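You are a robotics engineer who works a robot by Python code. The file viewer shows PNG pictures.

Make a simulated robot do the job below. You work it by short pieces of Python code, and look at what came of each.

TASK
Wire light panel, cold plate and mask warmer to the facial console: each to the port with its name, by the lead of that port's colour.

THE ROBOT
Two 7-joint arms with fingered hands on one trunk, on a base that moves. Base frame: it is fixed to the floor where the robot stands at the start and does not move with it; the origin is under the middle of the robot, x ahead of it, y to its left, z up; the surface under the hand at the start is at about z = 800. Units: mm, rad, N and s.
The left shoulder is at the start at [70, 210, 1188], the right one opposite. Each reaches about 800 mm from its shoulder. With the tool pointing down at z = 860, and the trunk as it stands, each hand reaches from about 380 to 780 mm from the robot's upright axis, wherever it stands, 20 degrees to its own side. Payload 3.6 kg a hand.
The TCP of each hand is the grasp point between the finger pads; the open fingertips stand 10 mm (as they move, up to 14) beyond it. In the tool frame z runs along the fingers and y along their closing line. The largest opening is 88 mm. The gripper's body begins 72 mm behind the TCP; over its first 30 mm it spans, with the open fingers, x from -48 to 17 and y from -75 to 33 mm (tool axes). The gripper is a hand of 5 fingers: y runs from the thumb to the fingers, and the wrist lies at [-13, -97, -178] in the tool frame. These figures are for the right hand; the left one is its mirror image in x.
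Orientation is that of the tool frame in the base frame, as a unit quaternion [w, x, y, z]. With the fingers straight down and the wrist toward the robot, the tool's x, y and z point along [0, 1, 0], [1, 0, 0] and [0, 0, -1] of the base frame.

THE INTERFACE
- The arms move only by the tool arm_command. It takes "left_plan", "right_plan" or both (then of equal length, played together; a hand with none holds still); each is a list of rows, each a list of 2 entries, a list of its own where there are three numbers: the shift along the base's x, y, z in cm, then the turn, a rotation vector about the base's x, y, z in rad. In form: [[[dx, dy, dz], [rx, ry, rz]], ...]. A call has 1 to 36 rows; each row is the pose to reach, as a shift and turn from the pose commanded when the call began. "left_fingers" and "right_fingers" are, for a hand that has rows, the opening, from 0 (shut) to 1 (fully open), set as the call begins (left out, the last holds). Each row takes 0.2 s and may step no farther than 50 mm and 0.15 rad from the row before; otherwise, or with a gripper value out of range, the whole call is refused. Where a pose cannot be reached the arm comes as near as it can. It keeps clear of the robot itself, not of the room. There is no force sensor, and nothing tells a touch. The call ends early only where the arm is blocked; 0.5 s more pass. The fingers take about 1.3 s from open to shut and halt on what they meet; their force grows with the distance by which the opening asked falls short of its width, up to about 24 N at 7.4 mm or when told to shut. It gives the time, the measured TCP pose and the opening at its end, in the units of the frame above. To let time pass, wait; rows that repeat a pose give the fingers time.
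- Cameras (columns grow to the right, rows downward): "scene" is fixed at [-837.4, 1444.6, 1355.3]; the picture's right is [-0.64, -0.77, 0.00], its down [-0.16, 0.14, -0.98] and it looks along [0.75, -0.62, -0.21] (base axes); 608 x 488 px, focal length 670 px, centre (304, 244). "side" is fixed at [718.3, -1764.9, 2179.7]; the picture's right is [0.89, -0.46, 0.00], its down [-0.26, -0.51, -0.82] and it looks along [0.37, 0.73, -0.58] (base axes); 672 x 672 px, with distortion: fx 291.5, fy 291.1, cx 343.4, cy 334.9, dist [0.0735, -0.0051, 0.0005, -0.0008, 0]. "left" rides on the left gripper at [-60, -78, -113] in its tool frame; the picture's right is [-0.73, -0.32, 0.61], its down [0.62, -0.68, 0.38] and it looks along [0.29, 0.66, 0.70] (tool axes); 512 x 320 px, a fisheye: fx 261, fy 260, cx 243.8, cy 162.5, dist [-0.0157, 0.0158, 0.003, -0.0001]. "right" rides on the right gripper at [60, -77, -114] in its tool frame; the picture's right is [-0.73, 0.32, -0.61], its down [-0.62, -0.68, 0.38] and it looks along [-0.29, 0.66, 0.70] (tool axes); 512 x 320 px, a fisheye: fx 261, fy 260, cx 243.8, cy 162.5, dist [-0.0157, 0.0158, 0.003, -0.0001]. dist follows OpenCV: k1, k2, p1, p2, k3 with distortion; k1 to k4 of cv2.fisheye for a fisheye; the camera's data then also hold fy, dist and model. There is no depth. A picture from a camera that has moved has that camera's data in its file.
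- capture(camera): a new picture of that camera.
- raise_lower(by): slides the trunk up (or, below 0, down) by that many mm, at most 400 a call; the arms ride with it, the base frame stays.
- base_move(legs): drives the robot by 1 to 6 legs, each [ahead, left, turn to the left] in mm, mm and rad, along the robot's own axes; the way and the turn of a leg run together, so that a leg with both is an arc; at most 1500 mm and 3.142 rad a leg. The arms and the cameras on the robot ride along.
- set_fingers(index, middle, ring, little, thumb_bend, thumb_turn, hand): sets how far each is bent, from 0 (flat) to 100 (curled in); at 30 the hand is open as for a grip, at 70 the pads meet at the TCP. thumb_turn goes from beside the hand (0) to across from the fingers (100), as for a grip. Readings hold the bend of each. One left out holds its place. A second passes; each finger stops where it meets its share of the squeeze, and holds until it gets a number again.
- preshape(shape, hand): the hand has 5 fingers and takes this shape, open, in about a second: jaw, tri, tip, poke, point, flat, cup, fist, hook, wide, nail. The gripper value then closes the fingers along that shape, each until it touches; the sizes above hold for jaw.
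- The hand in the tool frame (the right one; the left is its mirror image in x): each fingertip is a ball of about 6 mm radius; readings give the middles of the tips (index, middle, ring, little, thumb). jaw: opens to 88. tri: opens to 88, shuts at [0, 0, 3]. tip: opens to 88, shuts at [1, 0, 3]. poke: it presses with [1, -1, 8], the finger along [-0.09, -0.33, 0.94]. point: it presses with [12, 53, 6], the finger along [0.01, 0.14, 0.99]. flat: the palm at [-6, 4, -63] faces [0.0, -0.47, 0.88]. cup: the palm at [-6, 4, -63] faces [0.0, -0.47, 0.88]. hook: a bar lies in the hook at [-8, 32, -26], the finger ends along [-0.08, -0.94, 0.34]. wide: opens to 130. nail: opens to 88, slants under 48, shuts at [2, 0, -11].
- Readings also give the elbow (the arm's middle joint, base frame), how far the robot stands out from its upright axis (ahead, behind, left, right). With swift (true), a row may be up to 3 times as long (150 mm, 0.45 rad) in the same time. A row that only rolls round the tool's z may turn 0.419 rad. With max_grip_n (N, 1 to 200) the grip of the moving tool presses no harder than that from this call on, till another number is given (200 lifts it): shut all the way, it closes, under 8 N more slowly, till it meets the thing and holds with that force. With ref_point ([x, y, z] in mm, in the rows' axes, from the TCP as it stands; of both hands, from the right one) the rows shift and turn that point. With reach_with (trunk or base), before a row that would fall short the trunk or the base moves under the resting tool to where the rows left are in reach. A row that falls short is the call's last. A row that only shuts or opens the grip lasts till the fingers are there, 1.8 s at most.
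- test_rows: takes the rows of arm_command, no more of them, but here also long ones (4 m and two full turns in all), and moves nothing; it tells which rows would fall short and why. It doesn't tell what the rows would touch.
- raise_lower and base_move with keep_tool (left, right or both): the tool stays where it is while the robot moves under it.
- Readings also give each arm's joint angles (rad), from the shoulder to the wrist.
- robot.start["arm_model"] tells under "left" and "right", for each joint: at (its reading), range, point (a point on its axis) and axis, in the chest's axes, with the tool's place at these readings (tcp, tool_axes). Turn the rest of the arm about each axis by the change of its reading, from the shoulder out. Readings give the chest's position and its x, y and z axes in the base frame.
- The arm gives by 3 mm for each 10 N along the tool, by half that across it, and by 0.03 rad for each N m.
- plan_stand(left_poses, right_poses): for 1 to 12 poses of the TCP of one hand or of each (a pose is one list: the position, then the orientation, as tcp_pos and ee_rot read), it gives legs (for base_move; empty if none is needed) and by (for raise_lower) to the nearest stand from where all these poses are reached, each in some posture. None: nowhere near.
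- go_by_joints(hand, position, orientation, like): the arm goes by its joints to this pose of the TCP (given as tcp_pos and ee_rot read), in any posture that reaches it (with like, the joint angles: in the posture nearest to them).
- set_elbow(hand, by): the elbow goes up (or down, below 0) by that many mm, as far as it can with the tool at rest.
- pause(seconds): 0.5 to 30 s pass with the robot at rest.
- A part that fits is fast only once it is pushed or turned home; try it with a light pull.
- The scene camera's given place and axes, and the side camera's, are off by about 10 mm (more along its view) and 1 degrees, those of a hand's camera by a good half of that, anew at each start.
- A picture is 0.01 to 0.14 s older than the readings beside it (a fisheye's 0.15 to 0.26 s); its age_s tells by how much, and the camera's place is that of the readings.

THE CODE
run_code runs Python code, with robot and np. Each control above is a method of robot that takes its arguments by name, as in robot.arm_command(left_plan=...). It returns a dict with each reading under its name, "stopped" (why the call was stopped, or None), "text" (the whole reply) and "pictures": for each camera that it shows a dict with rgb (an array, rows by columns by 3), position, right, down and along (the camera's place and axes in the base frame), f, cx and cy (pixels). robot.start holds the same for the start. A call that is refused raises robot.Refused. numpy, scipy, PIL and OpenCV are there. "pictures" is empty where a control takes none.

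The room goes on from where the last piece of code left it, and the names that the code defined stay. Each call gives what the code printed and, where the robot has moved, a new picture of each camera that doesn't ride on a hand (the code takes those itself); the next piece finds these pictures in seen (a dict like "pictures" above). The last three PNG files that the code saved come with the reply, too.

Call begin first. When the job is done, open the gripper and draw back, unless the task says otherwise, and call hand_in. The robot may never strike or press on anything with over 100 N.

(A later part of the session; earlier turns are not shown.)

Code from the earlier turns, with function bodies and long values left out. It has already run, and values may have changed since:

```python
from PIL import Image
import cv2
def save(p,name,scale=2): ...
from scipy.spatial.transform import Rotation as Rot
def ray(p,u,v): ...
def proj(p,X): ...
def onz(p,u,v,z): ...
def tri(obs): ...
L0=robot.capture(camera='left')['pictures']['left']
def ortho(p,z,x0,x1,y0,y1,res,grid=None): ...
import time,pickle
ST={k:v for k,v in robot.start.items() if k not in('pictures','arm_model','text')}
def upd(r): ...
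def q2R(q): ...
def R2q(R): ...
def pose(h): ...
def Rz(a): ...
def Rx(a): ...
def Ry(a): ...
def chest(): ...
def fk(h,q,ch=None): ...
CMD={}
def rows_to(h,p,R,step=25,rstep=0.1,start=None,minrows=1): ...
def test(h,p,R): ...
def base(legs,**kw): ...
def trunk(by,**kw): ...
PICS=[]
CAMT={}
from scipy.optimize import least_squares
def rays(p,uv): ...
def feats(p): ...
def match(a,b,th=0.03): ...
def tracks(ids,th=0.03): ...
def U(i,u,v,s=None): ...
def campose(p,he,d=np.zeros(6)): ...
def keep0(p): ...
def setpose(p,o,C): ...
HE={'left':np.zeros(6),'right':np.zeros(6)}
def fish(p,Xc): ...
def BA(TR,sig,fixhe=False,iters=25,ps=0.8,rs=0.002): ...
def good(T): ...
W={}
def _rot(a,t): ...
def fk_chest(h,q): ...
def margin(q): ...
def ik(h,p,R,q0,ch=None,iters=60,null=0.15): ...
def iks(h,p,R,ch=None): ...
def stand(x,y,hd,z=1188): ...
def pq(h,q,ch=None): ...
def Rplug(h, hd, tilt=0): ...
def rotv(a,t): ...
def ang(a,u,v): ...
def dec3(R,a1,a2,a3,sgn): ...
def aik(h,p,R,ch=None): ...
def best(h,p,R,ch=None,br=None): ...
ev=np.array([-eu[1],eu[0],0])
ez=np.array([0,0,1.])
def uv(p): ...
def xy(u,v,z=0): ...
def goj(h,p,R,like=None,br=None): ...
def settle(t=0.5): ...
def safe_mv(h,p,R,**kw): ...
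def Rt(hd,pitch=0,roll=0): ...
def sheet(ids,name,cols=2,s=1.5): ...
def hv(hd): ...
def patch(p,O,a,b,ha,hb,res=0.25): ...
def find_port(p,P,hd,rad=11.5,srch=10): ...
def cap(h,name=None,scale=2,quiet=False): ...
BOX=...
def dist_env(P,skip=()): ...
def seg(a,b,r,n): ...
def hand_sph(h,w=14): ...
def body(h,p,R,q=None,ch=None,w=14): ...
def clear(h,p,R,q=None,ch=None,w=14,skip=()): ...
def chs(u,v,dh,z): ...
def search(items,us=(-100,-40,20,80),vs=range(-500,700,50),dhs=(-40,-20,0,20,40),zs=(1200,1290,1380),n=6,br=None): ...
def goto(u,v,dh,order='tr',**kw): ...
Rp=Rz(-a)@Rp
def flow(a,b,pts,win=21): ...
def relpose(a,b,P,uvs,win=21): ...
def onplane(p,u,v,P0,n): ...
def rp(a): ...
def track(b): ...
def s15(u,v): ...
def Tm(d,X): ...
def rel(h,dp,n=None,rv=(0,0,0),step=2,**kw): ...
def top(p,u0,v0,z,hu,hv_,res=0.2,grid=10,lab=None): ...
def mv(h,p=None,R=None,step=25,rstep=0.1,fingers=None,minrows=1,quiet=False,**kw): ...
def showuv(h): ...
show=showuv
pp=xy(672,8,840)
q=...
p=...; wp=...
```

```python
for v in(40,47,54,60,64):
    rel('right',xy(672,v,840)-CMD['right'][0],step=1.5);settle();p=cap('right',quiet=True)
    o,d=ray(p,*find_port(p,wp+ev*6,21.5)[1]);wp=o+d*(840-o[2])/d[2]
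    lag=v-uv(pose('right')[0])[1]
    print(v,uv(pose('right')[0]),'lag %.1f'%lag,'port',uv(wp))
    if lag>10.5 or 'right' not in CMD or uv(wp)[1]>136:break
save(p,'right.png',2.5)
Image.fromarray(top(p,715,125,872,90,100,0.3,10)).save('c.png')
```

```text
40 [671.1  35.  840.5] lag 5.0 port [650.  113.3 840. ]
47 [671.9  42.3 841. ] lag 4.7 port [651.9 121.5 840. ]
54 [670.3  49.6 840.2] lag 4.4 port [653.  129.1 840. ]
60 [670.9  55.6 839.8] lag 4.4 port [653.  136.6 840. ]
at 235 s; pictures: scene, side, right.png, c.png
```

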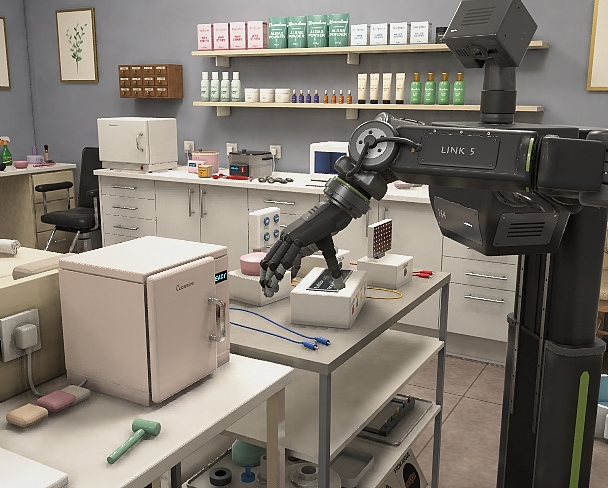

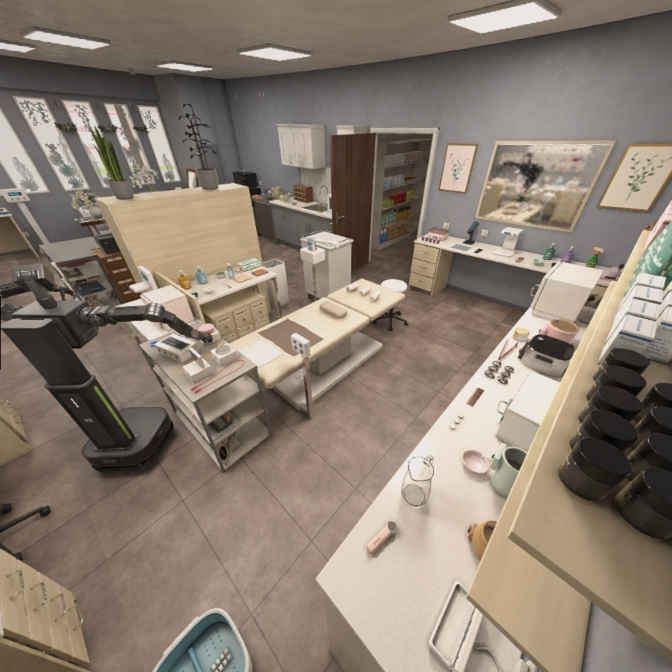

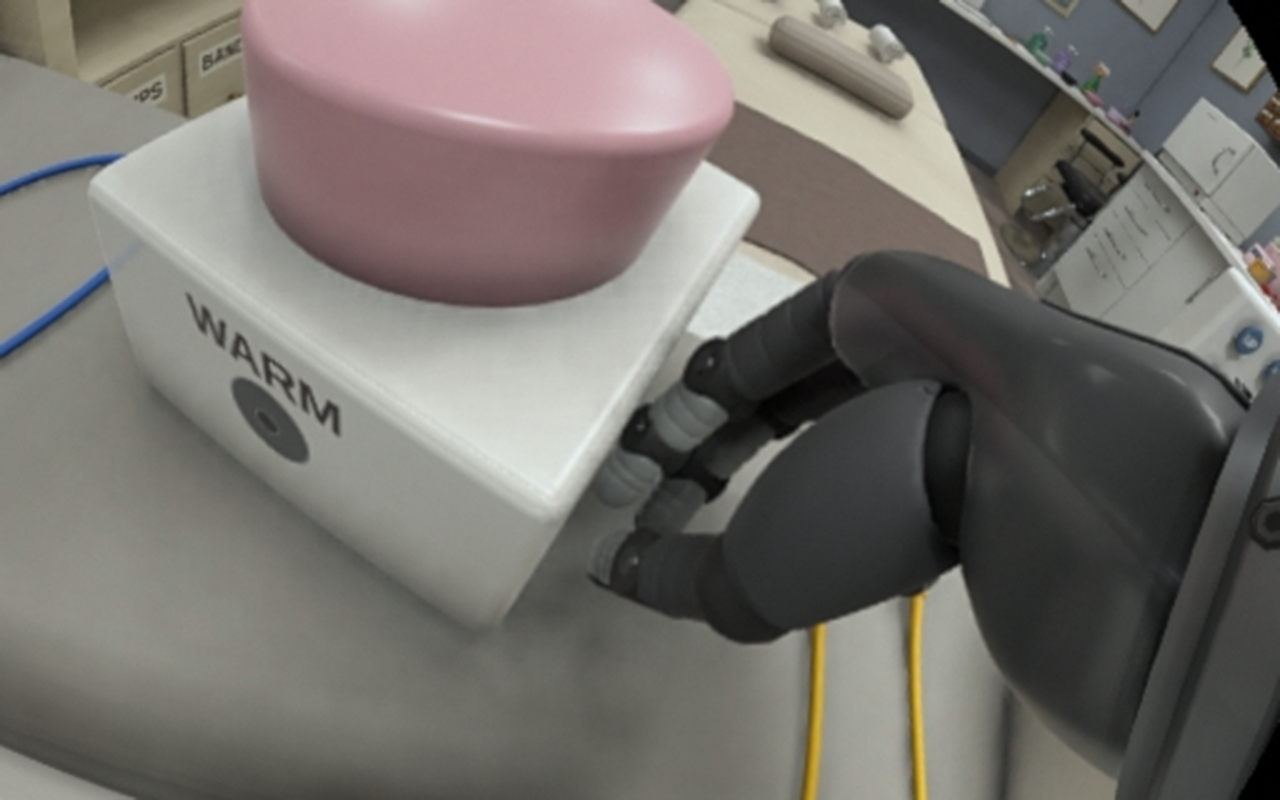

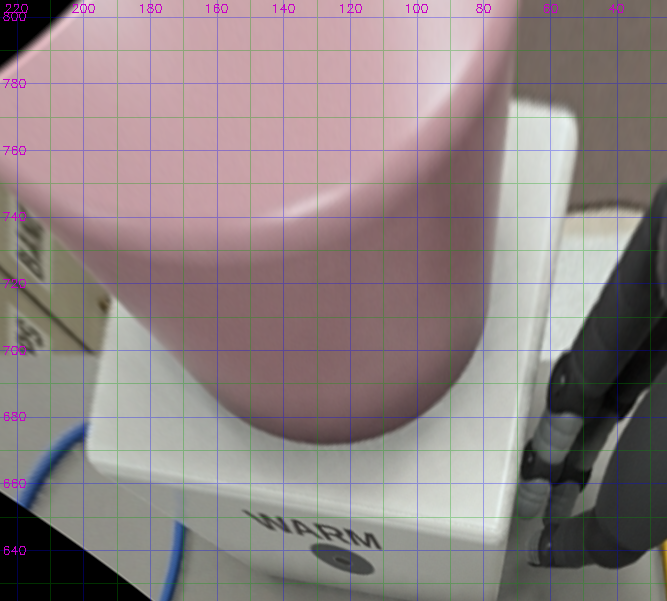

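```python
BOX['warm']=[718,125.5,65,65,872,-9.5];BOX['pot']=[718,125.5,50,50,920,0];W['wPort']=xy(654,136,840)
rel('right',xy(0,-20),step=4);mv('right',xy(672,10,1010),step=20)
from scipy.ndimage import map_coordinates
def chroma(rgb,col):
    r,g,b=[rgb[...,i].astype(float) for i in range(3)];s=r+g+b+60
    c={'yellow':(r+g)/2-b,'red':r-(g+b)/2,'blue':b-(r+g)/2}[col]
    return c/np.sqrt(s)/np.sqrt(400)*1.0/4
def pdir(yaw,pit):return np.array([np.cos(np.radians(yaw))*np.cos(np.radians(pit)),np.sin(np.radians(yaw))*np.cos(np.radians(pit)),np.sin(np.radians(pit))])
PL=30.;PIN=9.
def contour(p,x,r):
    F=x[:3];d=pdir(x[3],x[4]);v=F-d*PL/2-p['position'];v/=np.linalg.norm(v)
    s=np.cross(d,v);s/=np.linalg.norm(s);t=np.cross(s,d);P=[];N=[]   # t: away from the camera
    for sg in(1,-1):
        for l in np.linspace(2,PL-2,12):P.append(F-d*l+s*sg*r);N.append(s*sg)
    c=d@v;sg=1 if c<0 else -1  # front face seen -> its far rim is the outline
    for a in np.radians([-62,-50,-38,38,50,62]+([-20,0,20] if abs(c)>0.5 else [])):
        e=s*np.sin(a)+t*np.cos(a)*sg;P.append(F+e*r);N.append(d*(1-abs(c))+e*abs(c))
    for a in np.radians([-65,-52,52,65]):
        e=s*np.sin(a)-t*np.cos(a)*sg;P.append(F-d*PL+e*r);N.append(-d*(1-abs(c))+e*abs(c))
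    return np.array(P),np.array(N)
def occl(p,P):
    # fingertips of either hand that hide a point
    m=np.zeros(len(P),bool)
    for h in('left','right'):
        st=p['st'];t=np.array(st[h+'_tcp_pos']);R=q2R(st[h+'_ee_rot']);ft=np.array(st[h+'_fingertips'])
        for i,f in enumerate(ft):
            sg=-1 if i==4 else 1
            for k,rr in((0,7),(7,7.5),(14,8),(22,9),(30,10)):
                c=t+R@(f+np.array([0,sg*0.45*k,-k]));v=P-p['position'];L=np.linalg.norm(v,axis=1);v=v/L[:,None];w=c-p['position'];al=v@w
                m|=(np.linalg.norm(w-al[:,None]*v,axis=1)<rr)&(al<L+3)&(al>0)
    return m
def fitplug(pics,x0,col,prior=(5,5,5,8,8),r=6.5,iters=6,name='fit.png',verbose=True):
    x0=np.array(x0,float);x=x0.copy();CH=[chroma(p['rgb'],col) for p in pics]
    for it in range(iters):
        D=[]
        for p,ch in zip(pics,CH):
            P,N=contour(p,x,r);q=proj(p,P);n=proj(p,P+N*0.5)-q;n/=np.linalg.norm(n,axis=1,keepdims=True)
            pxmm=p['f']/np.linalg.norm(x[:3]-p['position']);Lm=max(3.5,min(pxmm*5.5,(5 if it<2 else 3)*pxmm));ts=np.arange(-Lm,Lm+.01,0.1)
            S=q[:,None]+n[:,None]*ts[None,:,None];pr=map_coordinates(ch,[S[...,1],S[...,0]],order=3,mode='nearest')
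            oc=occl(p,P);idx=[];tg=[]
            for i in range(len(P)):
                if oc[i] or not(3<q[i,0]<508 and 3<q[i,1]<316):continue
                g=-np.gradient(pr[i]);j=int(np.argmax(g));a=pr[i,max(j-22,0)];b=pr[i,min(j+22,len(ts)-1)]
                if a-b<0.015 or b>0.55*a or j<3 or j>len(ts)-4:continue
                lo=max(j-22,0);sgm=pr[i,lo:j+23];k=np.argmax(sgm<(a+b)/2);idx.append(i);tg.append(q[i]+n[i]*ts[lo+k])
            D.append((np.array(idx,int),np.array(tg).reshape(-1,2),n[idx],pxmm))
        def res(y):
            out=[(y[:5]-x0)/np.array(prior)*0.3,[(y[5]-6.4)*1.0]]
            for p,(idx,tg,n,pxmm) in zip(pics,D):
                if len(idx):out.append(((proj(p,contour(p,y[:5],y[5])[0])[idx]-tg)*n).sum(1))
            return np.concatenate(out)
        s=least_squares(res,np.append(x,r),loss='soft_l1' if it<2 else 'cauchy',f_scale=0.4);x=s.x[:5];r=s.x[5]
    ims=[]
    for p,(idx,tg,n,pxmm) in zip(pics,D):ims.append(draw(p,x,tg))
    if name:Image.fromarray(np.hstack(ims)).save(name)
    if verbose:print('plug F uv',uv(x[:3]),'yaw %.1f pitch %.1f r %.2f'%(x[3],x[4],r),'n',[len(d[0]) for d in D],'rms %.2f'%np.median(np.abs(s.fun[6:])))
    return x
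def draw(p,x,tg=(),extra=(),half=38,size=560):
    F=x[:3];d=pdir(x[3],x[4]);c=proj(p,F-d*5);hw=half*p['f']/np.linalg.norm(F-p['position']);k=size/2/hw
    M=np.array([[k,0,size/2-k*c[0]],[0,k,size/2-k*c[1]]]);im=cv2.warpAffine(np.ascontiguousarray(p['rgb']),M,(size,size),flags=cv2.INTER_CUBIC)
    f=lambda q:tuple(np.round(M[:,:2]@q+M[:,2]).astype(int).tolist())
    for q in proj(p,contour(p,x,6.5)[0]):cv2.circle(im,f(q),1,(0,255,0),-1)
    for q in tg:cv2.circle(im,f(q),2,(255,0,255),1)
    for P in(F,F+d*PIN):cv2.drawMarker(im,f(proj(p,P)),(0,255,0),cv2.MARKER_CROSS,8,1)
    for P in extra:cv2.drawMarker(im,f(proj(p,P)),(0,255,255),cv2.MARKER_TILTED_CROSS,10,1)
    return im
xY=fitplug([PICS[31],PICS[32],PICS[33]],list(xy(740,-11.5,806.5))+[27,0],'yellow')
TILT=6
def grasp_pose(h,x,tilt=TILT,front=18,z=811):
    R=Rplug(h,x[3],tilt);p=x[:3]-hv(x[3])*(front+3*np.sin(np.radians(tilt)));p[2]=z;return p,R
gp,gR=grasp_pose('right',xY)
Q,M,EL=aik('right',gp,gR)
for br in(-1,1):
    m_,q=best('right',gp,gR,br=br)
    if q is not None:pq('right',q);print(clear('right',gp,gR,q,w=32,skip=('table',)))
print(test('right',gp+ez*200,gR)[:300])
```

```text
!! None err 1.5 {"right joints allow a turn about the tool's z of": [0.698, -1.396]}
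right uv [ 673.3   10.5 1009.4] cmd [ 672.   10. 1010.] w 5.2 q [-0.07, 2.24, -1.21, 1.68, -1.95, -0.42, -1.55]
plug F uv [739.1 -12.6 806.9] yaw 27.0 pitch -3.2 r 6.67 n [34, 34, 34] rms 0.35
   [1.08, 0.32, 1.87, 1.08, -1.7, -0.73, 0.99] m 0.69 elb [ 344.4  410.8 1088.8]
[(-6.0, 'pot', 35), (21.0, 'warm', 32), (50.0, 'cold', 4)]
   [1.08, 0.32, 1.87, 1.08, 1.44, 0.73, -2.15] m 0.69 elb [ 344.4  410.8 1088.8]
[(-6.0, 'pot', 35), (21.0, 'warm', 32), (50.0, 'cold', 4)]
every row is in reach
right fingertips at the last pose, as now bent (base frame): [[687.0, 248.0, 1008.0], [673.0, 241.0, 1007.0], [650.0, 245.0, 1055.0], [641.0, 241.0, 1060.0], [672.0, 259.0, 1009.0]]
at 239 s; pictures: scene, side, fit.png
```

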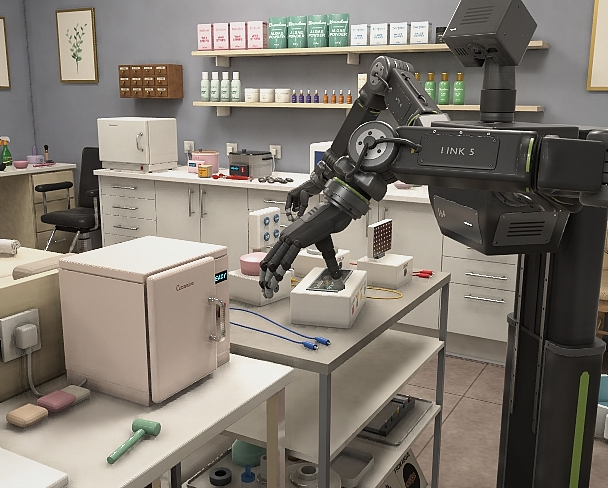

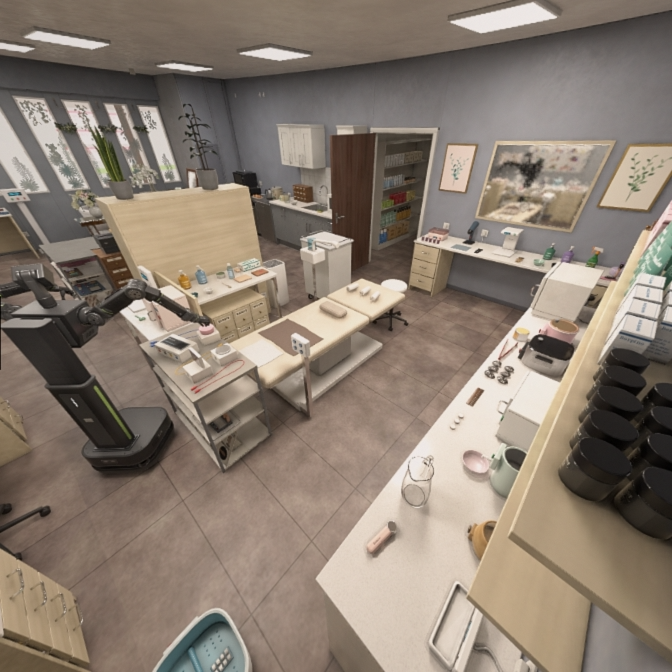

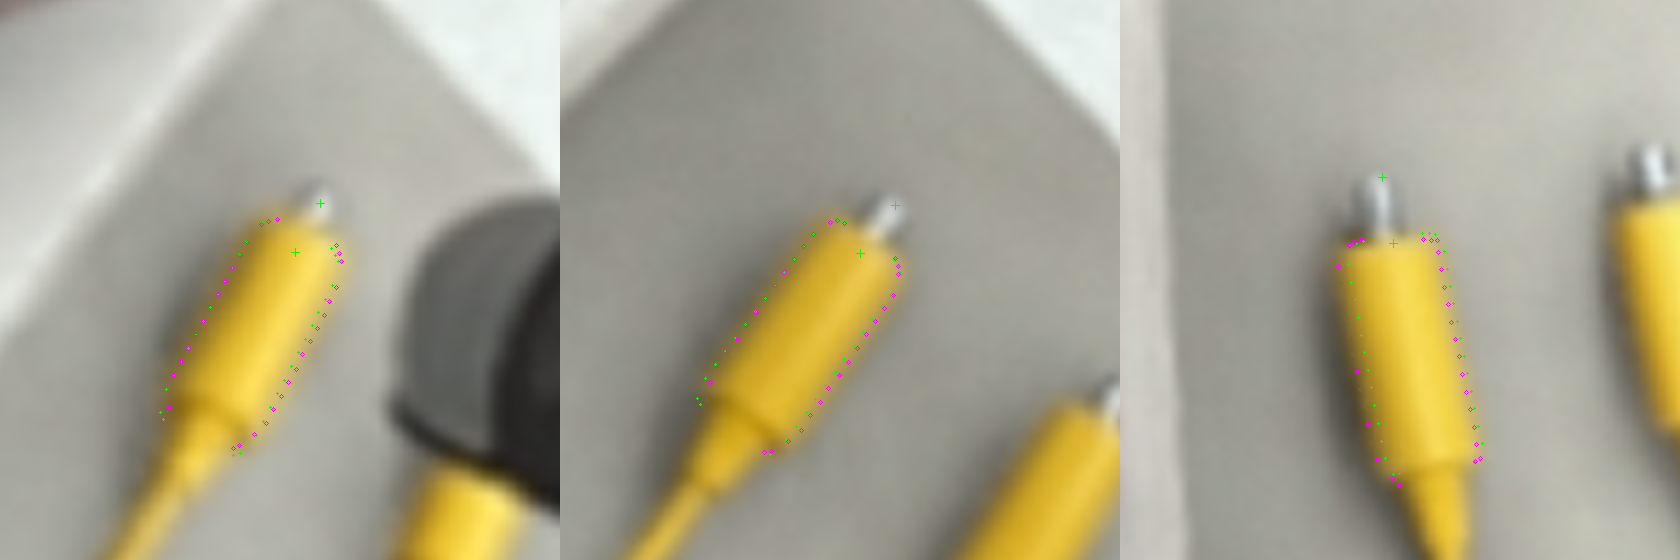

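```python
PIN=10.
def camtool(h):
    t,C=CAMT[h];t=np.array([60,-77,-114.]) if h=='right' else np.array([-60,-78,-113.])
    return t+C@HE[h][:3],C@Rot.from_rotvec(HE[h][3:]).as_matrix()
def look(h,cam,tgt,roll,px=None):
    t,C=camtool(h);px=px or ((370,150) if h=='left' else (130,170))
    dc=rays(dict(cx=243.8,cy=162.5,f=261,fy=260,dist=L0['dist'],right=[1,0,0],down=[0,1,0],along=[0,0,1]),np.array(px,float))[0]
    a=C@dc;b=np.array(tgt)-cam;b/=np.linalg.norm(b)
    def fr(z,up):
        x=np.cross(up,z);x/=np.linalg.norm(x);return np.stack([x,np.cross(z,x),z],1)
    R=fr(b,ez)@Rz(roll)@fr(a,np.array([0,1.,0])).T
    return cam-R@t,R
def los(A,B,P,r):
    v=B-A;L=np.linalg.norm(v);v=v/L;t=np.clip((P-A)@v,0,L);return (np.linalg.norm(P-A-t[:,None]*v,axis=1)-r).min()
def obs_cands(h,port,hd,Pi,ri,sides=(1,-1),Ds=(170,220,280),als=(45,60,75),els=(10,22,35)):
    out=[]
    for sd in sides:
      for D in Ds:
        for al in als:
          for el in els:
            cam=port+D*pdir(hd+180-sd*al,el)
            if los(cam,port-hv(hd)*4,Pi,ri)<1:continue
            L=np.array([port+(cam-port)*t for t in np.linspace(0.12,1,14)])
            if min(v.min() for v in dist_env(L).values())<3:continue
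            for roll in range(0,360,20):
                p,R=look(h,cam,port,roll);P,r=body(h,p,R)
                if min((v-r).min() for v in dist_env(P).values())<25:continue
                if (np.linalg.norm(P[:,None]-Pi[None],axis=2)-r[:,None]-ri[None]).min()<45:continue
                out.append(((sd,D,al,el,roll),p,R))
    return out
def ins_pose(h,port,hd,gap,tilt=TILT,front=18):
    R=Rplug(h,hd,tilt);return port-hv(hd)*(front+gap)+ez*4,R
def plan_ins(h,port,hd,stands,minm=0.3,n=8,extra=(),**kw):
    o='left' if h=='right' else 'right';p,R=ins_pose(h,port,hd,5);Pi,ri=body(h,p,R)
    C=obs_cands(o,port,hd,Pi,ri,**kw);print(len(C),'candidates');res=[]
    for s in stands:
        ch=chs(*s);m,q=best(h,p,R,ch)
        if m<minm:continue
        m=min([m,best(h,p-hv(hd)*50+ez*20,R,ch)[0]]+[best(h,a,b,ch)[0] for a,b in extra])
        if m<minm or clear(h,p,R,q,ch,skip=('console','warm','cold','light','pot','table'))[0][0]<10:continue
        PA,rA=body(h,p,R,q,ch);bb=None
        for key,po,Ro in C:
            if np.linalg.norm(po-ch[0])>950:continue
            mo,qo=best(o,po,Ro,ch)
            if mo<minm:continue
            sc=min(m,mo,0.6)+0.1*m-key[1]/1000-abs(key[2]-58)/300-key[3]/400
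            if bb is not None and sc<bb[0]:continue
            PB,rB=body(o,po,Ro,qo,ch)
            if (np.linalg.norm(PA[:,None]-PB[None],axis=2)-rA[:,None]-rB[None]).min()<40:continue
            if min((v-rB).min() for v in dist_env(PB).values())<25:continue
            bb=(sc,s,round(m,2),round(mo,2),key,po,Ro,q,qo)
        if bb:res.append(bb)
    res.sort(key=lambda b:-b[0])
    for b in res[:n]:print('%.2f'%b[0],b[1],float(b[2]),float(b[3]),b[4],b[7].round(1).tolist(),b[8].round(1).tolist())
    return res
HCON=35.8
t0=time.time()
stands=[(u,v,dh,z) for u in(-180,-90,0) for v in range(200,800,100) for dh in(-50,-30,-10,10) for z in(1200,1290,1380)]
RES=plan_ins('right',W['cYel'],HCON,stands,sides=(1,),Ds=(180,250),als=(48,62),els=(12,28));print(time.time()-t0)
```

```text
4 candidates
0.12 (0, 600, -50, 1200) 0.39 0.37 (1, 250, 62, 12, 180) [1.5, 0.0, -2.1, 1.0, 1.1, -1.0, 1.8] [0.4, -0.0, -1.1, 1.3, -0.8, -1.0, -1.8]
0.08 (-90, 500, -30, 1290) 0.34 0.4 (1, 250, 62, 12, 180) [1.3, 0.1, -2.1, 0.9, -2.2, 1.0, -1.1] [0.6, 0.0, -1.6, 1.1, -0.8, -0.8, -1.4]
0.05 (0, 500, -50, 1290) 0.31 0.51 (1, 250, 62, 12, 180) [1.2, -0.1, -2.0, 0.9, 0.7, -1.1, 2.0] [0.1, 0.1, -1.0, 1.4, -1.1, -0.9, -1.6]
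0.04 (0, 600, -50, 1290) 0.3 0.31 (1, 250, 62, 12, 180) [1.1, -0.1, -1.6, 0.5, -2.6, 0.9, -1.6] [0.6, -0.1, -1.5, 0.9, -0.7, -1.0, -1.3]
1.5810654163360596
at 239 s; pictures: none, as the robot has not moved
```

```python
def obs_cands(h,port,hd,Pi,ri,sides=(1,-1),Ds=(170,220,280),als=(45,60,75),els=(10,22,35),pxs=None):
    out=[];cnt=[0]*4
    pxs=pxs or ([(340,80),(420,170)] if h=='left' else [(150,80),(70,170)])
    for sd in sides:
      for D in Ds:
        for al in als:
          for el in els:
            cam=port+D*pdir(hd+180-sd*al,el)
            if los(cam,port-hv(hd)*5,Pi,ri)<1:cnt[0]+=1;continue
            L=np.array([port+(cam-port)*t for t in np.linspace(0.12,1,14)])
            if min(v.min() for v in dist_env(L).values())<3:cnt[1]+=1;continue
            for roll in range(0,360,20):
              for px in pxs:
                p,R=look(h,cam,port,roll,px);P,r=body(h,p,R)
                if min((v-r).min() for v in dist_env(P).values())<20:cnt[2]+=1;continue
                if (np.linalg.norm(P[:,None]-Pi[None],axis=2)-r[:,None]-ri[None]).min()<35:cnt[3]+=1;continue
                out.append(((sd,D,al,el,roll,px),p,R))
    print('rejected',cnt);return out
def plan_ins(h,port,hd,stands,minm=0.3,n=8,extra=(),tilt=TILT,**kw):
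    o='left' if h=='right' else 'right';p,R=ins_pose(h,port,hd,14,tilt);Pi,ri=body(h,p,R)
    C=obs_cands(o,port,hd,Pi,ri,**kw);print(len(C),'candidates');res=[]
    C.sort(key=lambda c:c[0][1]/1500+abs(c[0][2]-58)/300+c[0][3]/400)
    for s in stands:
        ch=chs(*s);m,q=best(h,p,R,ch)
        if m<minm:continue
        m=min([m,best(h,p+hv(hd)*16,R,ch)[0],best(h,p-hv(hd)*30+ez*30,R,ch)[0]]+[best(h,a,b,ch)[0] for a,b in extra])
        if m<minm or clear(h,p,R,q,ch,skip=('console','warm','cold','light','pot','table'))[0][0]<10:continue
        PA,rA=body(h,p,R,q,ch);bb=None
        for key,po,Ro in C:
            pen=key[1]/1500+abs(key[2]-58)/300+key[3]/400
            if bb is not None and min(m,0.6)+0.1*m-pen<bb[0]:break
            if np.linalg.norm(po-ch[0])>950:continue
            mo,qo=best(o,po,Ro,ch)
            if mo<minm:continue
            sc=min(m,mo+0.1,0.6)+0.1*m-pen
            if bb is not None and sc<bb[0]:continue
            PB,rB=body(o,po,Ro,qo,ch)
            if (np.linalg.norm(PA[:,None]-PB[None],axis=2)-rA[:,None]-rB[None]).min()<35:continue
            if min((v-rB).min() for v in dist_env(PB).values())<20:continue
            bb=(sc,s,round(m,2),round(mo,2),key,po,Ro,q,qo)
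        if bb:res.append(bb)
    res.sort(key=lambda b:-b[0])
    for b in res[:n]:print('%.2f'%b[0],b[1],float(b[2]),float(b[3]),b[4],b[7].round(1).tolist(),b[8].round(1).tolist())
    return res
t0=time.time()
stands=[(u,v,dh,z) for u in(-180,-90,0) for v in range(300,800,75) for dh in(-55,-35,-15,5) for z in(1130,1210,1290,1370)]
RES=plan_ins('right',W['cYel'],HCON,stands,sides=(1,),Ds=(190,240,300),als=(45,58,70),els=(10,22));print(time.time()-t0)
```

```text
rejected [0, 0, 260, 227]
161 candidates
0.30 (0, 675, -35, 1290) 0.53 0.41 (1, 300, 70, 10, 20, (420, 170)) [1.2, 0.4, -2.0, 0.8, 0.9, -0.8, 1.8] [0.5, 0.0, -1.3, 1.1, 1.6, 1.0, -1.5]
0.29 (0, 600, -35, 1370) 0.5 0.42 (1, 300, 70, 10, 100, (420, 170)) [1.0, 0.2, -1.9, 0.7, 0.6, -0.8, 1.9] [0.5, 0.0, -1.6, 1.1, -1.5, -0.7, 0.4]
0.24 (-90, 600, -35, 1210) 0.41 0.33 (1, 240, 58, 22, 220, (340, 80)) [1.4, 0.1, -2.1, 0.8, -2.0, 1.0, -1.4] [0.8, -0.1, -1.6, 1.0, -0.3, -0.8, -2.3]
0.24 (0, 675, -35, 1210) 0.46 0.41 (1, 300, 70, 10, 340, (420, 170)) [1.4, 0.5, -2.1, 1.1, -2.2, 0.9, -1.3] [0.4, 0.0, -1.1, 1.4, -1.4, -1.0, 1.9]
0.23 (0, 600, -35, 1290) 0.41 0.32 (1, 300, 58, 10, 20, (340, 80)) [1.3, 0.4, -2.1, 1.1, -2.4, 1.0, -1.1] [0.2, -0.1, -1.0, 1.4, -1.3, -1.1, 1.0]
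0.22 (0, 750, -35, 1130) 0.48 0.33 (1, 300, 70, 10, 20, (420, 170)) [1.5, 0.5, -2.0, 0.9, -2.0, 0.9, -1.7] [0.9, -0.1, -1.5, 1.3, 2.2, 1.1, -1.8]
0.20 (0, 600, -55, 1130) 0.32 0.4 (1, 190, 58, 10, 160, (420, 170)) [1.6, -0.0, -2.1, 1.0, 1.2, -1.0, 1.7] [0.5, -0.0, -0.9, 1.4, -0.5, -1.0, -1.8]
0.19 (0, 525, -35, 1370) 0.38 0.36 (1, 300, 58, 10, 120, (420, 170)) [1.1, 0.2, -2.1, 1.0, 0.6, -1.0, 2.2] [0.4, -0.0, -1.6, 1.1, -1.3, -0.8, -0.2]
14.036313533782959
at 239 s; pictures: none, as the robot has not moved
```

```python
def grip(h,w,n=3,**kw):
    rel(h,[0,0,0],n=n,**{h+'_fingers':float(w)/88},**kw);print('grip',ST[h+'_width'],ST[h+'_bend'],ST[h+'_fingertips'][0],ST[h+'_fingertips'][1],ST[h+'_fingertips'][4])
_mv=mv
def mv(h,p=None,R=None,step=25,rstep=0.1,fingers=None,minrows=1,quiet=False,**kw):
    p0,R0_=CMD.get(h,pose(h))
    p=p0 if p is None else np.array(p,float); R=R0_ if R is None else R
    while True:
        rows=rows_to(h,p,R,step,rstep,minrows=minrows)
        last=len(rows)<=36; rows=rows[:36]
        a={h+'_plan':rows}
        if fingers is not None:a[h+'_fingers']=float(fingers)
        p0,R0_=CMD.get(h,pose(h))
        r=upd(robot.arm_command(**a,**kw))
        CMD[h]=(p0+np.array(rows[-1][0])*10,Rot.from_rotvec(rows[-1][1]).as_matrix()@R0_)
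        e=np.linalg.norm(pose(h)[0]-CMD[h][0])
        extra={k:v for k,v in r.items() if k not in robot.start and 'allow a turn' not in k}
        if r['stopped'] or e>5 or extra:
            print('!!',r['stopped'],'err',round(e,1),extra)
            if r['stopped'] or e>12 or 'short' in r['text']:CMD.pop(h);raise RuntimeError('move fell short')
        if last:break
    if not quiet:show(h)
    return r
grip('right',32)
safe_mv('right',gp+ez*200,gR)
print(test('right',gp,gR)[:200])
safe_mv('right',gp+ez*45,gR,step=15);settle();pa=cap('right','right.png',2.5)
xY2=fitplug([pa],list(xY[:2])+[806.5,27,0],'yellow',prior=(5,5,.01,8,.01))
print(clear('right',*pose('right'),np.array(ST['right_joint angles']),w=32))
```

```text
grip 31.3 [55.0, 55.0, 95.0, 96.0, 55.0, 100.0] [7.6, 21.7, 3.8] [-7.1, 21.7, 3.1] [0.5, -23.6, 2.2]
right uv [ 720.9  -15.2 1010.6] cmd [ 720.8  -14.3 1011. ] w 31.3 q [-0.15, 1.91, -0.42, 1.43, -1.77, 1.29, -0.96]
every row is in reach
right fingertips at the last pose, as now bent (base frame): [[693.0, 235.0, 808.0], [680.0, 228.0, 807.0], [650.0, 245.0, 855.0], [641.0, 241.0, 860.0], [665.0, 271.0, 809.0]]
right uv [721.5 -14.2 855.7] cmd [720.8 -14.3 856. ] w 31.4 q [-1.15, 2.0, -0.0, 1.22, -1.6, 0.85, -0.75]
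pic 69 right [683.1 343.3 967.3]
plug F uv [737.9  -8.9 806.5] yaw 28.7 pitch 0.0 r 6.66 n [29] rms 0.12
[(24.0, 'pot', 32), (29.0, 'warm', 16), (45.0, 'table', 8)]
at 247 s; pictures: scene, side, right.png, fit.png
```

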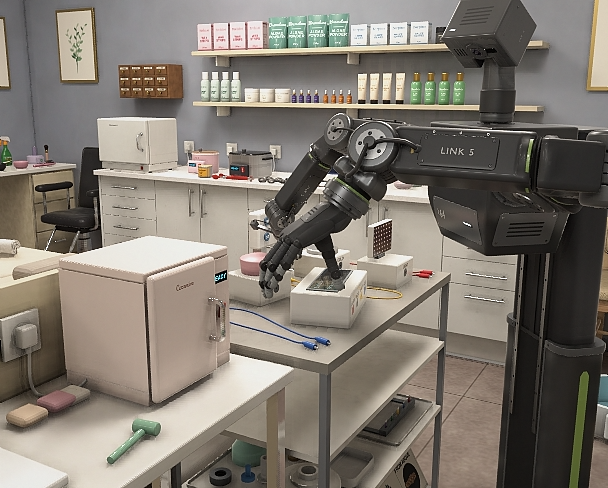

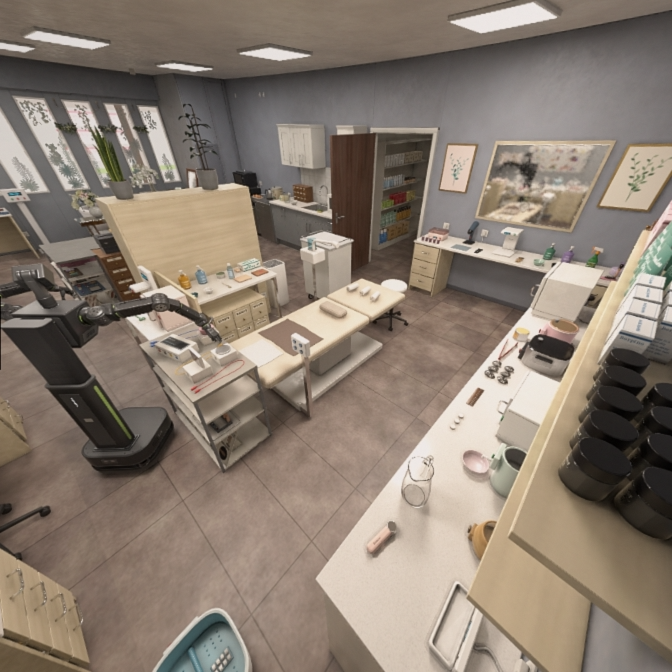

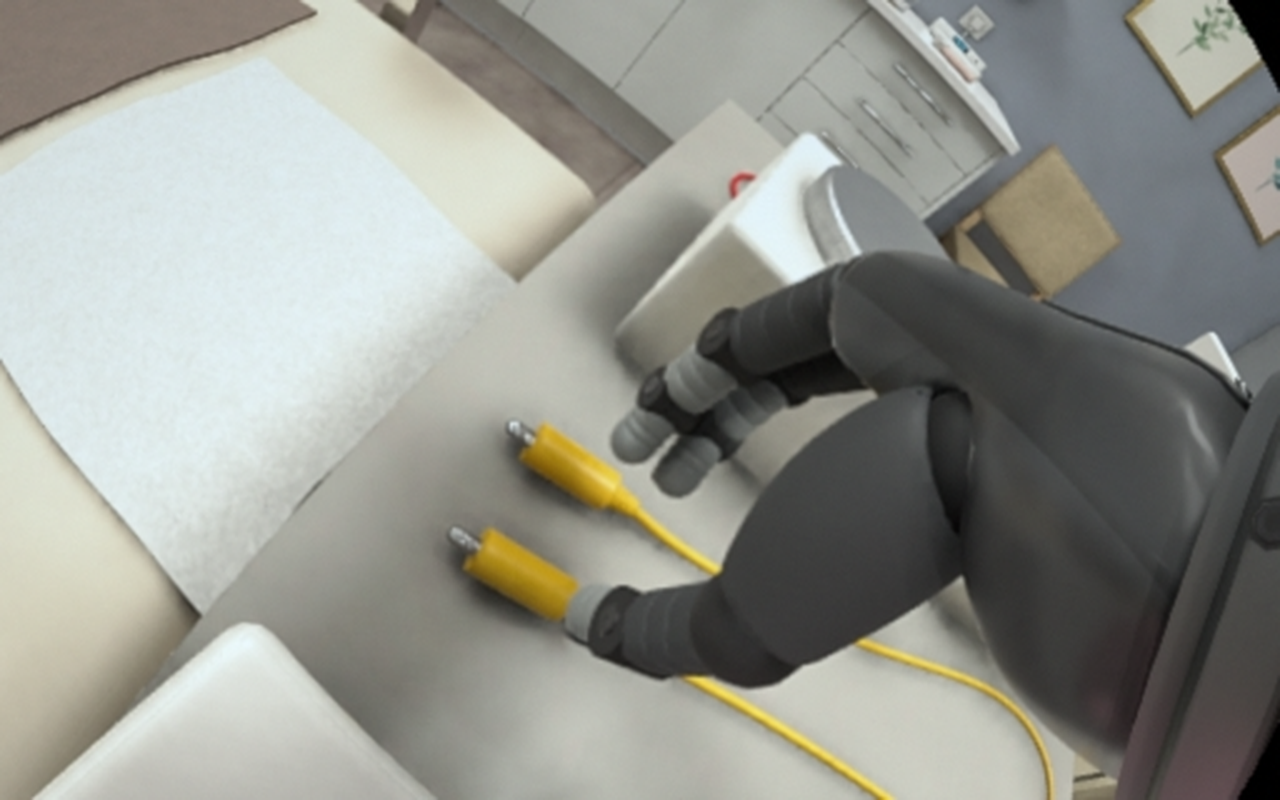

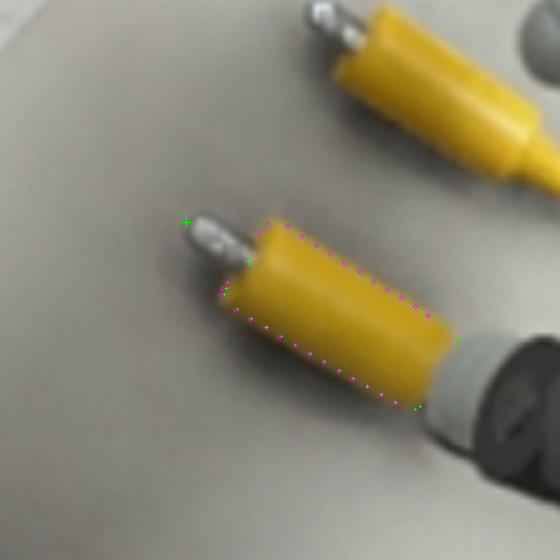

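```python
for ps in([PICS[33]],[PICS[32]],[PICS[39]],[PICS[40]],[PICS[41]],[pa]):
    a=fitplug(ps,list(xy(739,-11,806.5))+[27,0],'yellow',prior=(5,5,.01,8,.01),name=None,verbose=False)
    b=fitplug(ps,list(xy(744,-51,806.5))+[27,0],'yellow',prior=(5,5,.01,8,.01),name=None,verbose=False)
    print(ps[0]['id'],uv(a[:3]),round(a[3],1),uv(b[:3]),round(b[3],1),'sep %.2f'%np.linalg.norm(a[:3]-b[:3]),'cam h',round(ps[0]['position'][2]-806.5))
for h in('right',):print(uv(fk(h,ST[h+'_joint angles'])[0]),uv(pose(h)[0]),ST['chest position'],ST['chest axes'],ST['robot x, y, heading'])
```

```text
33 [738.6 -11.5 806.5] 28.4 [744.  -52.1 806.5] 28.4 sep 40.92 cam h 300
32 [739.5 -12.6 806.5] 28.5 [744.5 -53.  806.5] 28.5 sep 40.66 cam h 318
39 [741.1 -11.1 806.5] 28.8 [746.6 -51.6 806.5] 28.1 sep 40.95 cam h 341
40 [739.6 -11.1 806.5] 28.5 [744.9 -51.4 806.5] 28.1 sep 40.71 cam h 339
41 [738.6 -11.5 806.5] 28.4 [744.1 -52.  806.5] 28.4 sep 40.83 cam h 289
69 [737.9  -8.9 806.5] 28.7 [742.8 -49.1 806.5] 29.2 sep 40.49 cam h 161
[720.8 -16.7 857.1] [721.6 -14.3 855.8] [-95.7, 284.7, 1227.4] [[0.4535, 0.8912, -0.0022], [-0.8912, 0.4536, 0.0005], [0.0014, 0.0017, 1.0]] [-99.1, 284.4, 1.101]
at 247 s; pictures: none, as the robot has not moved
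```

```python
def overlay_tips(p,h,box=(210,150,330,280),k=6):
    st=p['st'];t,C=camtool(h);pp=dict(p);pp['position']=t;pp['right'],pp['down'],pp['along']=C.T
    im=cv2.resize(np.ascontiguousarray(p['rgb'][box[1]:box[3],box[0]:box[2]]),None,fx=k,fy=k,interpolation=cv2.INTER_CUBIC)
    for i in(0,1,4):
        f=np.array(st[h+'_fingertips'][i]);q=(proj(pp,f)-box[:2]+.5)*k-.5;cv2.circle(im,tuple(q.round().astype(int).tolist()),int(6*261/np.linalg.norm(f-t)*k),(0,255,0),1)
    return im
Image.fromarray(np.hstack([overlay_tips(pa,'right'),overlay_tips(PICS[59],'right')])).save('a.png');print(camtool('right')[0],camtool('left')[0])
```

```text
[  60.3  -79.  -106.7] [ -55.8  -76.8 -115.5]
at 247 s; pictures: a.png
```

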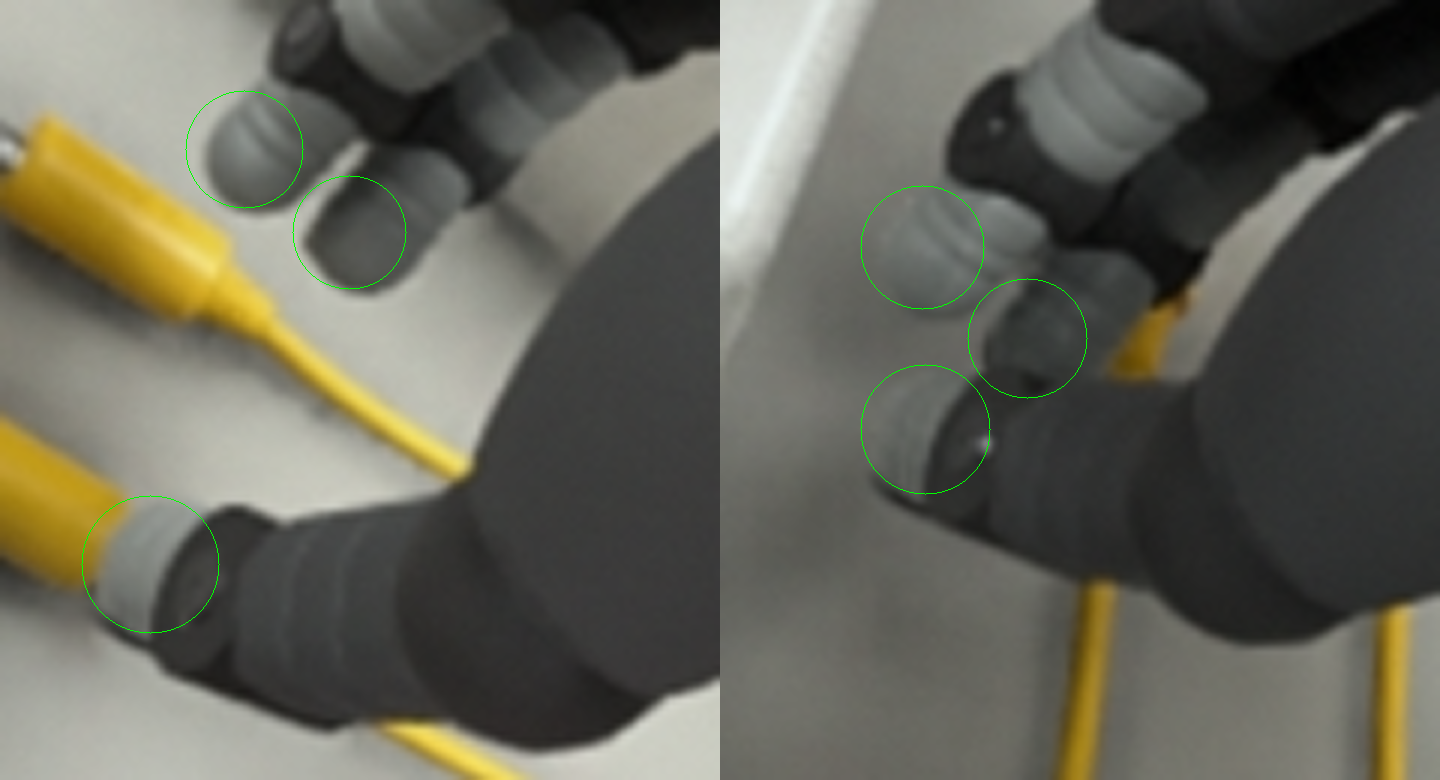

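```python
def cmdpic(p,tool=None):
    q=dict(p);t,R=tool or p['cmd'];c,C=camtool(p['hand']);setpose(q,t+R@c,R@C);return q
x=fitplug([cmdpic(pa)],list(xY2[:2])+[806.5,28.5,0],'yellow',prior=(5,5,.01,8,.01))
gp,gR=grasp_pose('right',x,front=17);print(uv(gp))
safe_mv('right',gp+ez*14,gR,step=8);settle();pb_=cap('right')
x=fitplug([cmdpic(pb_)],x,'yellow',prior=(5,5,.01,8,.01));gp,gR=grasp_pose('right',x,front=17);print(uv(gp))
mv('right',gp,gR,step=3);settle();pc_=cap('right','right.png',2.5);show('right')
x=fitplug([cmdpic(pc_)],x,'yellow',prior=(5,5,.01,8,.01));print(ST['right_fingertips'])
```

```text
plug F uv [738.3  -9.8 806.5] yaw 28.7 pitch 0.0 r 6.70 n [29] rms 0.10
[721.1 -11.9 811. ]
NOT OK right hand would fall short: row 1 (row 1: joint 1 at its end (1 is at the shoulder); short by 30.0 mm and 0.035 rad; another posture of the arm reaches the last pose; with reach_with the robot looks for a place from which the rows are in reach)
right fingertips at the last pose, as now bent (base frame): [[693.0, 238.0, 824.0], [680.0, 231.0, 823.0], [650.0, 246.0, 871.0], [641.0, 242.0, 876.0], [664.0, 273.0, 825.0]]
pic 70 right [683.1 343.1 967.3]
plug F uv [738.4  -9.6 806.5] yaw 28.8 pitch 0.0 r 6.72 n [29] rms 0.12
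[721.2 -11.8 811. ]
!! None err 42.9 {'right hand out of reach, approached as far as the arm can': 'row 3 (row 3: joint 1 at its end (1 is at the shoulder); short by 4.0 mm and 0.0 rad)'}
Traceback (most recent call last):
  File "code50", line 8, in <module>
    mv('right',gp,gR,step=3);settle();pc_=cap('right','right.png',2.5);show('right')
    ~~^^^^^^^^^^^^^^^^^^^^^^
  File "code47", line 20, in mv
    if r['stopped'] or e>12 or 'short' in r['text']:CMD.pop(h);raise RuntimeError('move fell short')
                                                               ^^^^^^^^^^^^^^^^^^^^^^^^^^^^^^^^^^^^^
RuntimeError: move fell short
at 249 s; pictures: scene, side, fit.png
```

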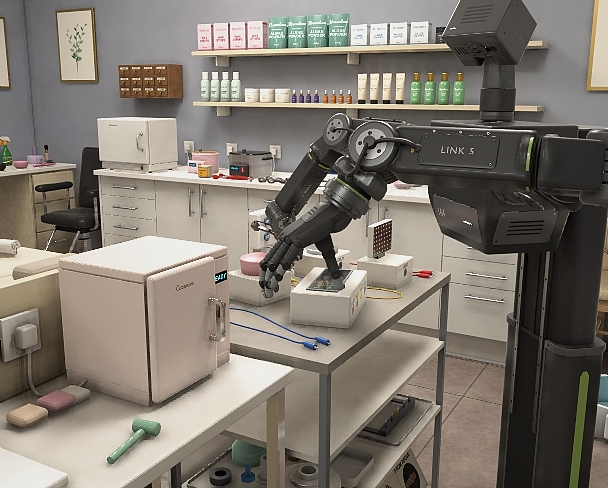

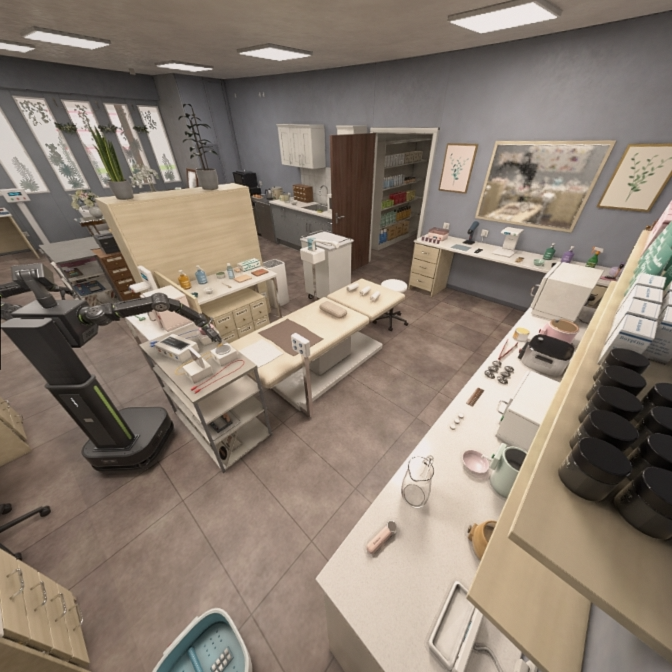

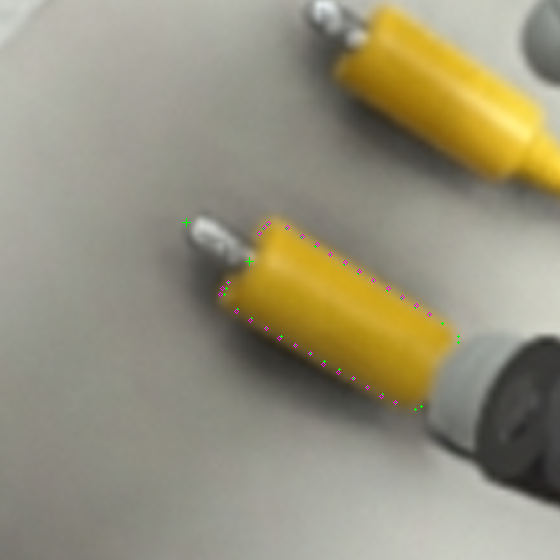

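```python
def manifold(h,p,R,br,ch=None,every=2):
    Q,M,EL=aik(h,p,R,ch);k=Q[:,5]*br>0;Q=Q[k];M=M[k];EL=EL[k];o=np.argsort(Q[:,2])
    for i in o[::every]:print('  ',Q[i].round(2).tolist(),'%.2f'%M[i],uv(EL[i]))
show('right');print(uv(ST['right_elbow']))
manifold('right',gp,gR,1)
def elbow(h,by):
    r=upd(robot.set_elbow(hand=h,by=by));print(r['stopped'],{k:v for k,v in r.items() if k not in robot.start});show(h);print(' elbow',uv(ST[h+'_elbow']))
elbow('right',-100)
```

```text
right uv [718.8 -13.6 853.8] cmd None w 31.4 q [-1.18, 2.0, -0.0, 1.22, -1.59, 0.83, -0.74]
[ 487.5   63.1 1252.9]
   [1.43, 1.27, -2.39, 1.09, -1.87, 0.97, -0.78] 0.18 [ 474.1   40.1 1192.5]
   [1.09, 1.33, -1.88, 1.09, -2.02, 1.07, -0.83] 0.34 [ 461.5   23.7 1175.1]
   [0.65, 1.33, -1.27, 1.09, -2.17, 1.17, -0.89] 0.25 [ 448.3   12.1 1154.5]
   [0.31, 1.27, -0.76, 1.09, -2.32, 1.25, -0.96] 0.16 [ 435.2    5.6 1131.7]
   [0.13, 1.19, -0.41, 1.09, -2.48, 1.33, -1.05] 0.09 [ 422.7    4.7 1107.8]
   [0.06, 1.09, -0.17, 1.09, -2.63, 1.39, -1.14] 0.03 [ 411.3    9.3 1083.7]
   [0.31, 0.51, 0.77, 1.09, 2.66, 1.4, -1.78] 0.02 [389.1 126.8 989.6]
   [0.4, 0.44, 0.91, 1.09, 2.5, 1.34, -1.88] 0.07 [394.6 153.3 988.9]
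   [0.49, 0.38, 1.05, 1.09, 2.35, 1.27, -1.97] 0.15 [402.5 178.8 993.2]
   [0.59, 0.33, 1.2, 1.09, 2.2, 1.18, -2.04] 0.23 [ 412.5  202.2 1002.3]
   [0.7, 0.3, 1.34, 1.09, 2.05, 1.09, -2.11] 0.33 [ 424.   222.6 1015.9]
   [0.81, 0.28, 1.49, 1.09, 1.89, 0.99, -2.16] 0.43 [ 436.6  238.9 1033.4]
   [0.92, 0.28, 1.64, 1.09, 1.74, 0.88, -2.19] 0.54 [ 449.8  250.6 1054. ]
   [1.03, 0.3, 1.79, 1.09, 1.57, 0.77, -2.2] 0.65 [ 462.9  257.  1076.7]
   [1.13, 0.33, 1.94, 1.09, 1.38, 0.66, -2.18] 0.62 [ 475.4  258.  1100.7]
   [1.23, 0.38, 2.09, 1.09, 1.15, 0.55, -2.13] 0.48 [ 486.8  253.4 1124.8]
   [1.33, 0.43, 2.23, 1.09, 0.86, 0.46, -2.0] 0.33 [ 496.5  243.5 1148. ]
   [1.42, 0.51, 2.37, 1.09, 0.49, 0.39, -1.79] 0.19 [ 504.2  228.6 1169.3]
   [1.5, 0.59, 2.51, 1.09, 0.04, 0.36, -1.5] 0.05 [ 509.4  209.6 1187.8]
None {'right hand out of reach, approached as far as the arm can': 'row 1'}
right uv [718.4 -14.9 853. ] cmd None w 31.4 q [-1.18, 1.97, 0.05, 1.22, -1.64, 0.87, -0.74]
 elbow [ 482.5   59.7 1248.4]
at 249 s; pictures: scene, side
```

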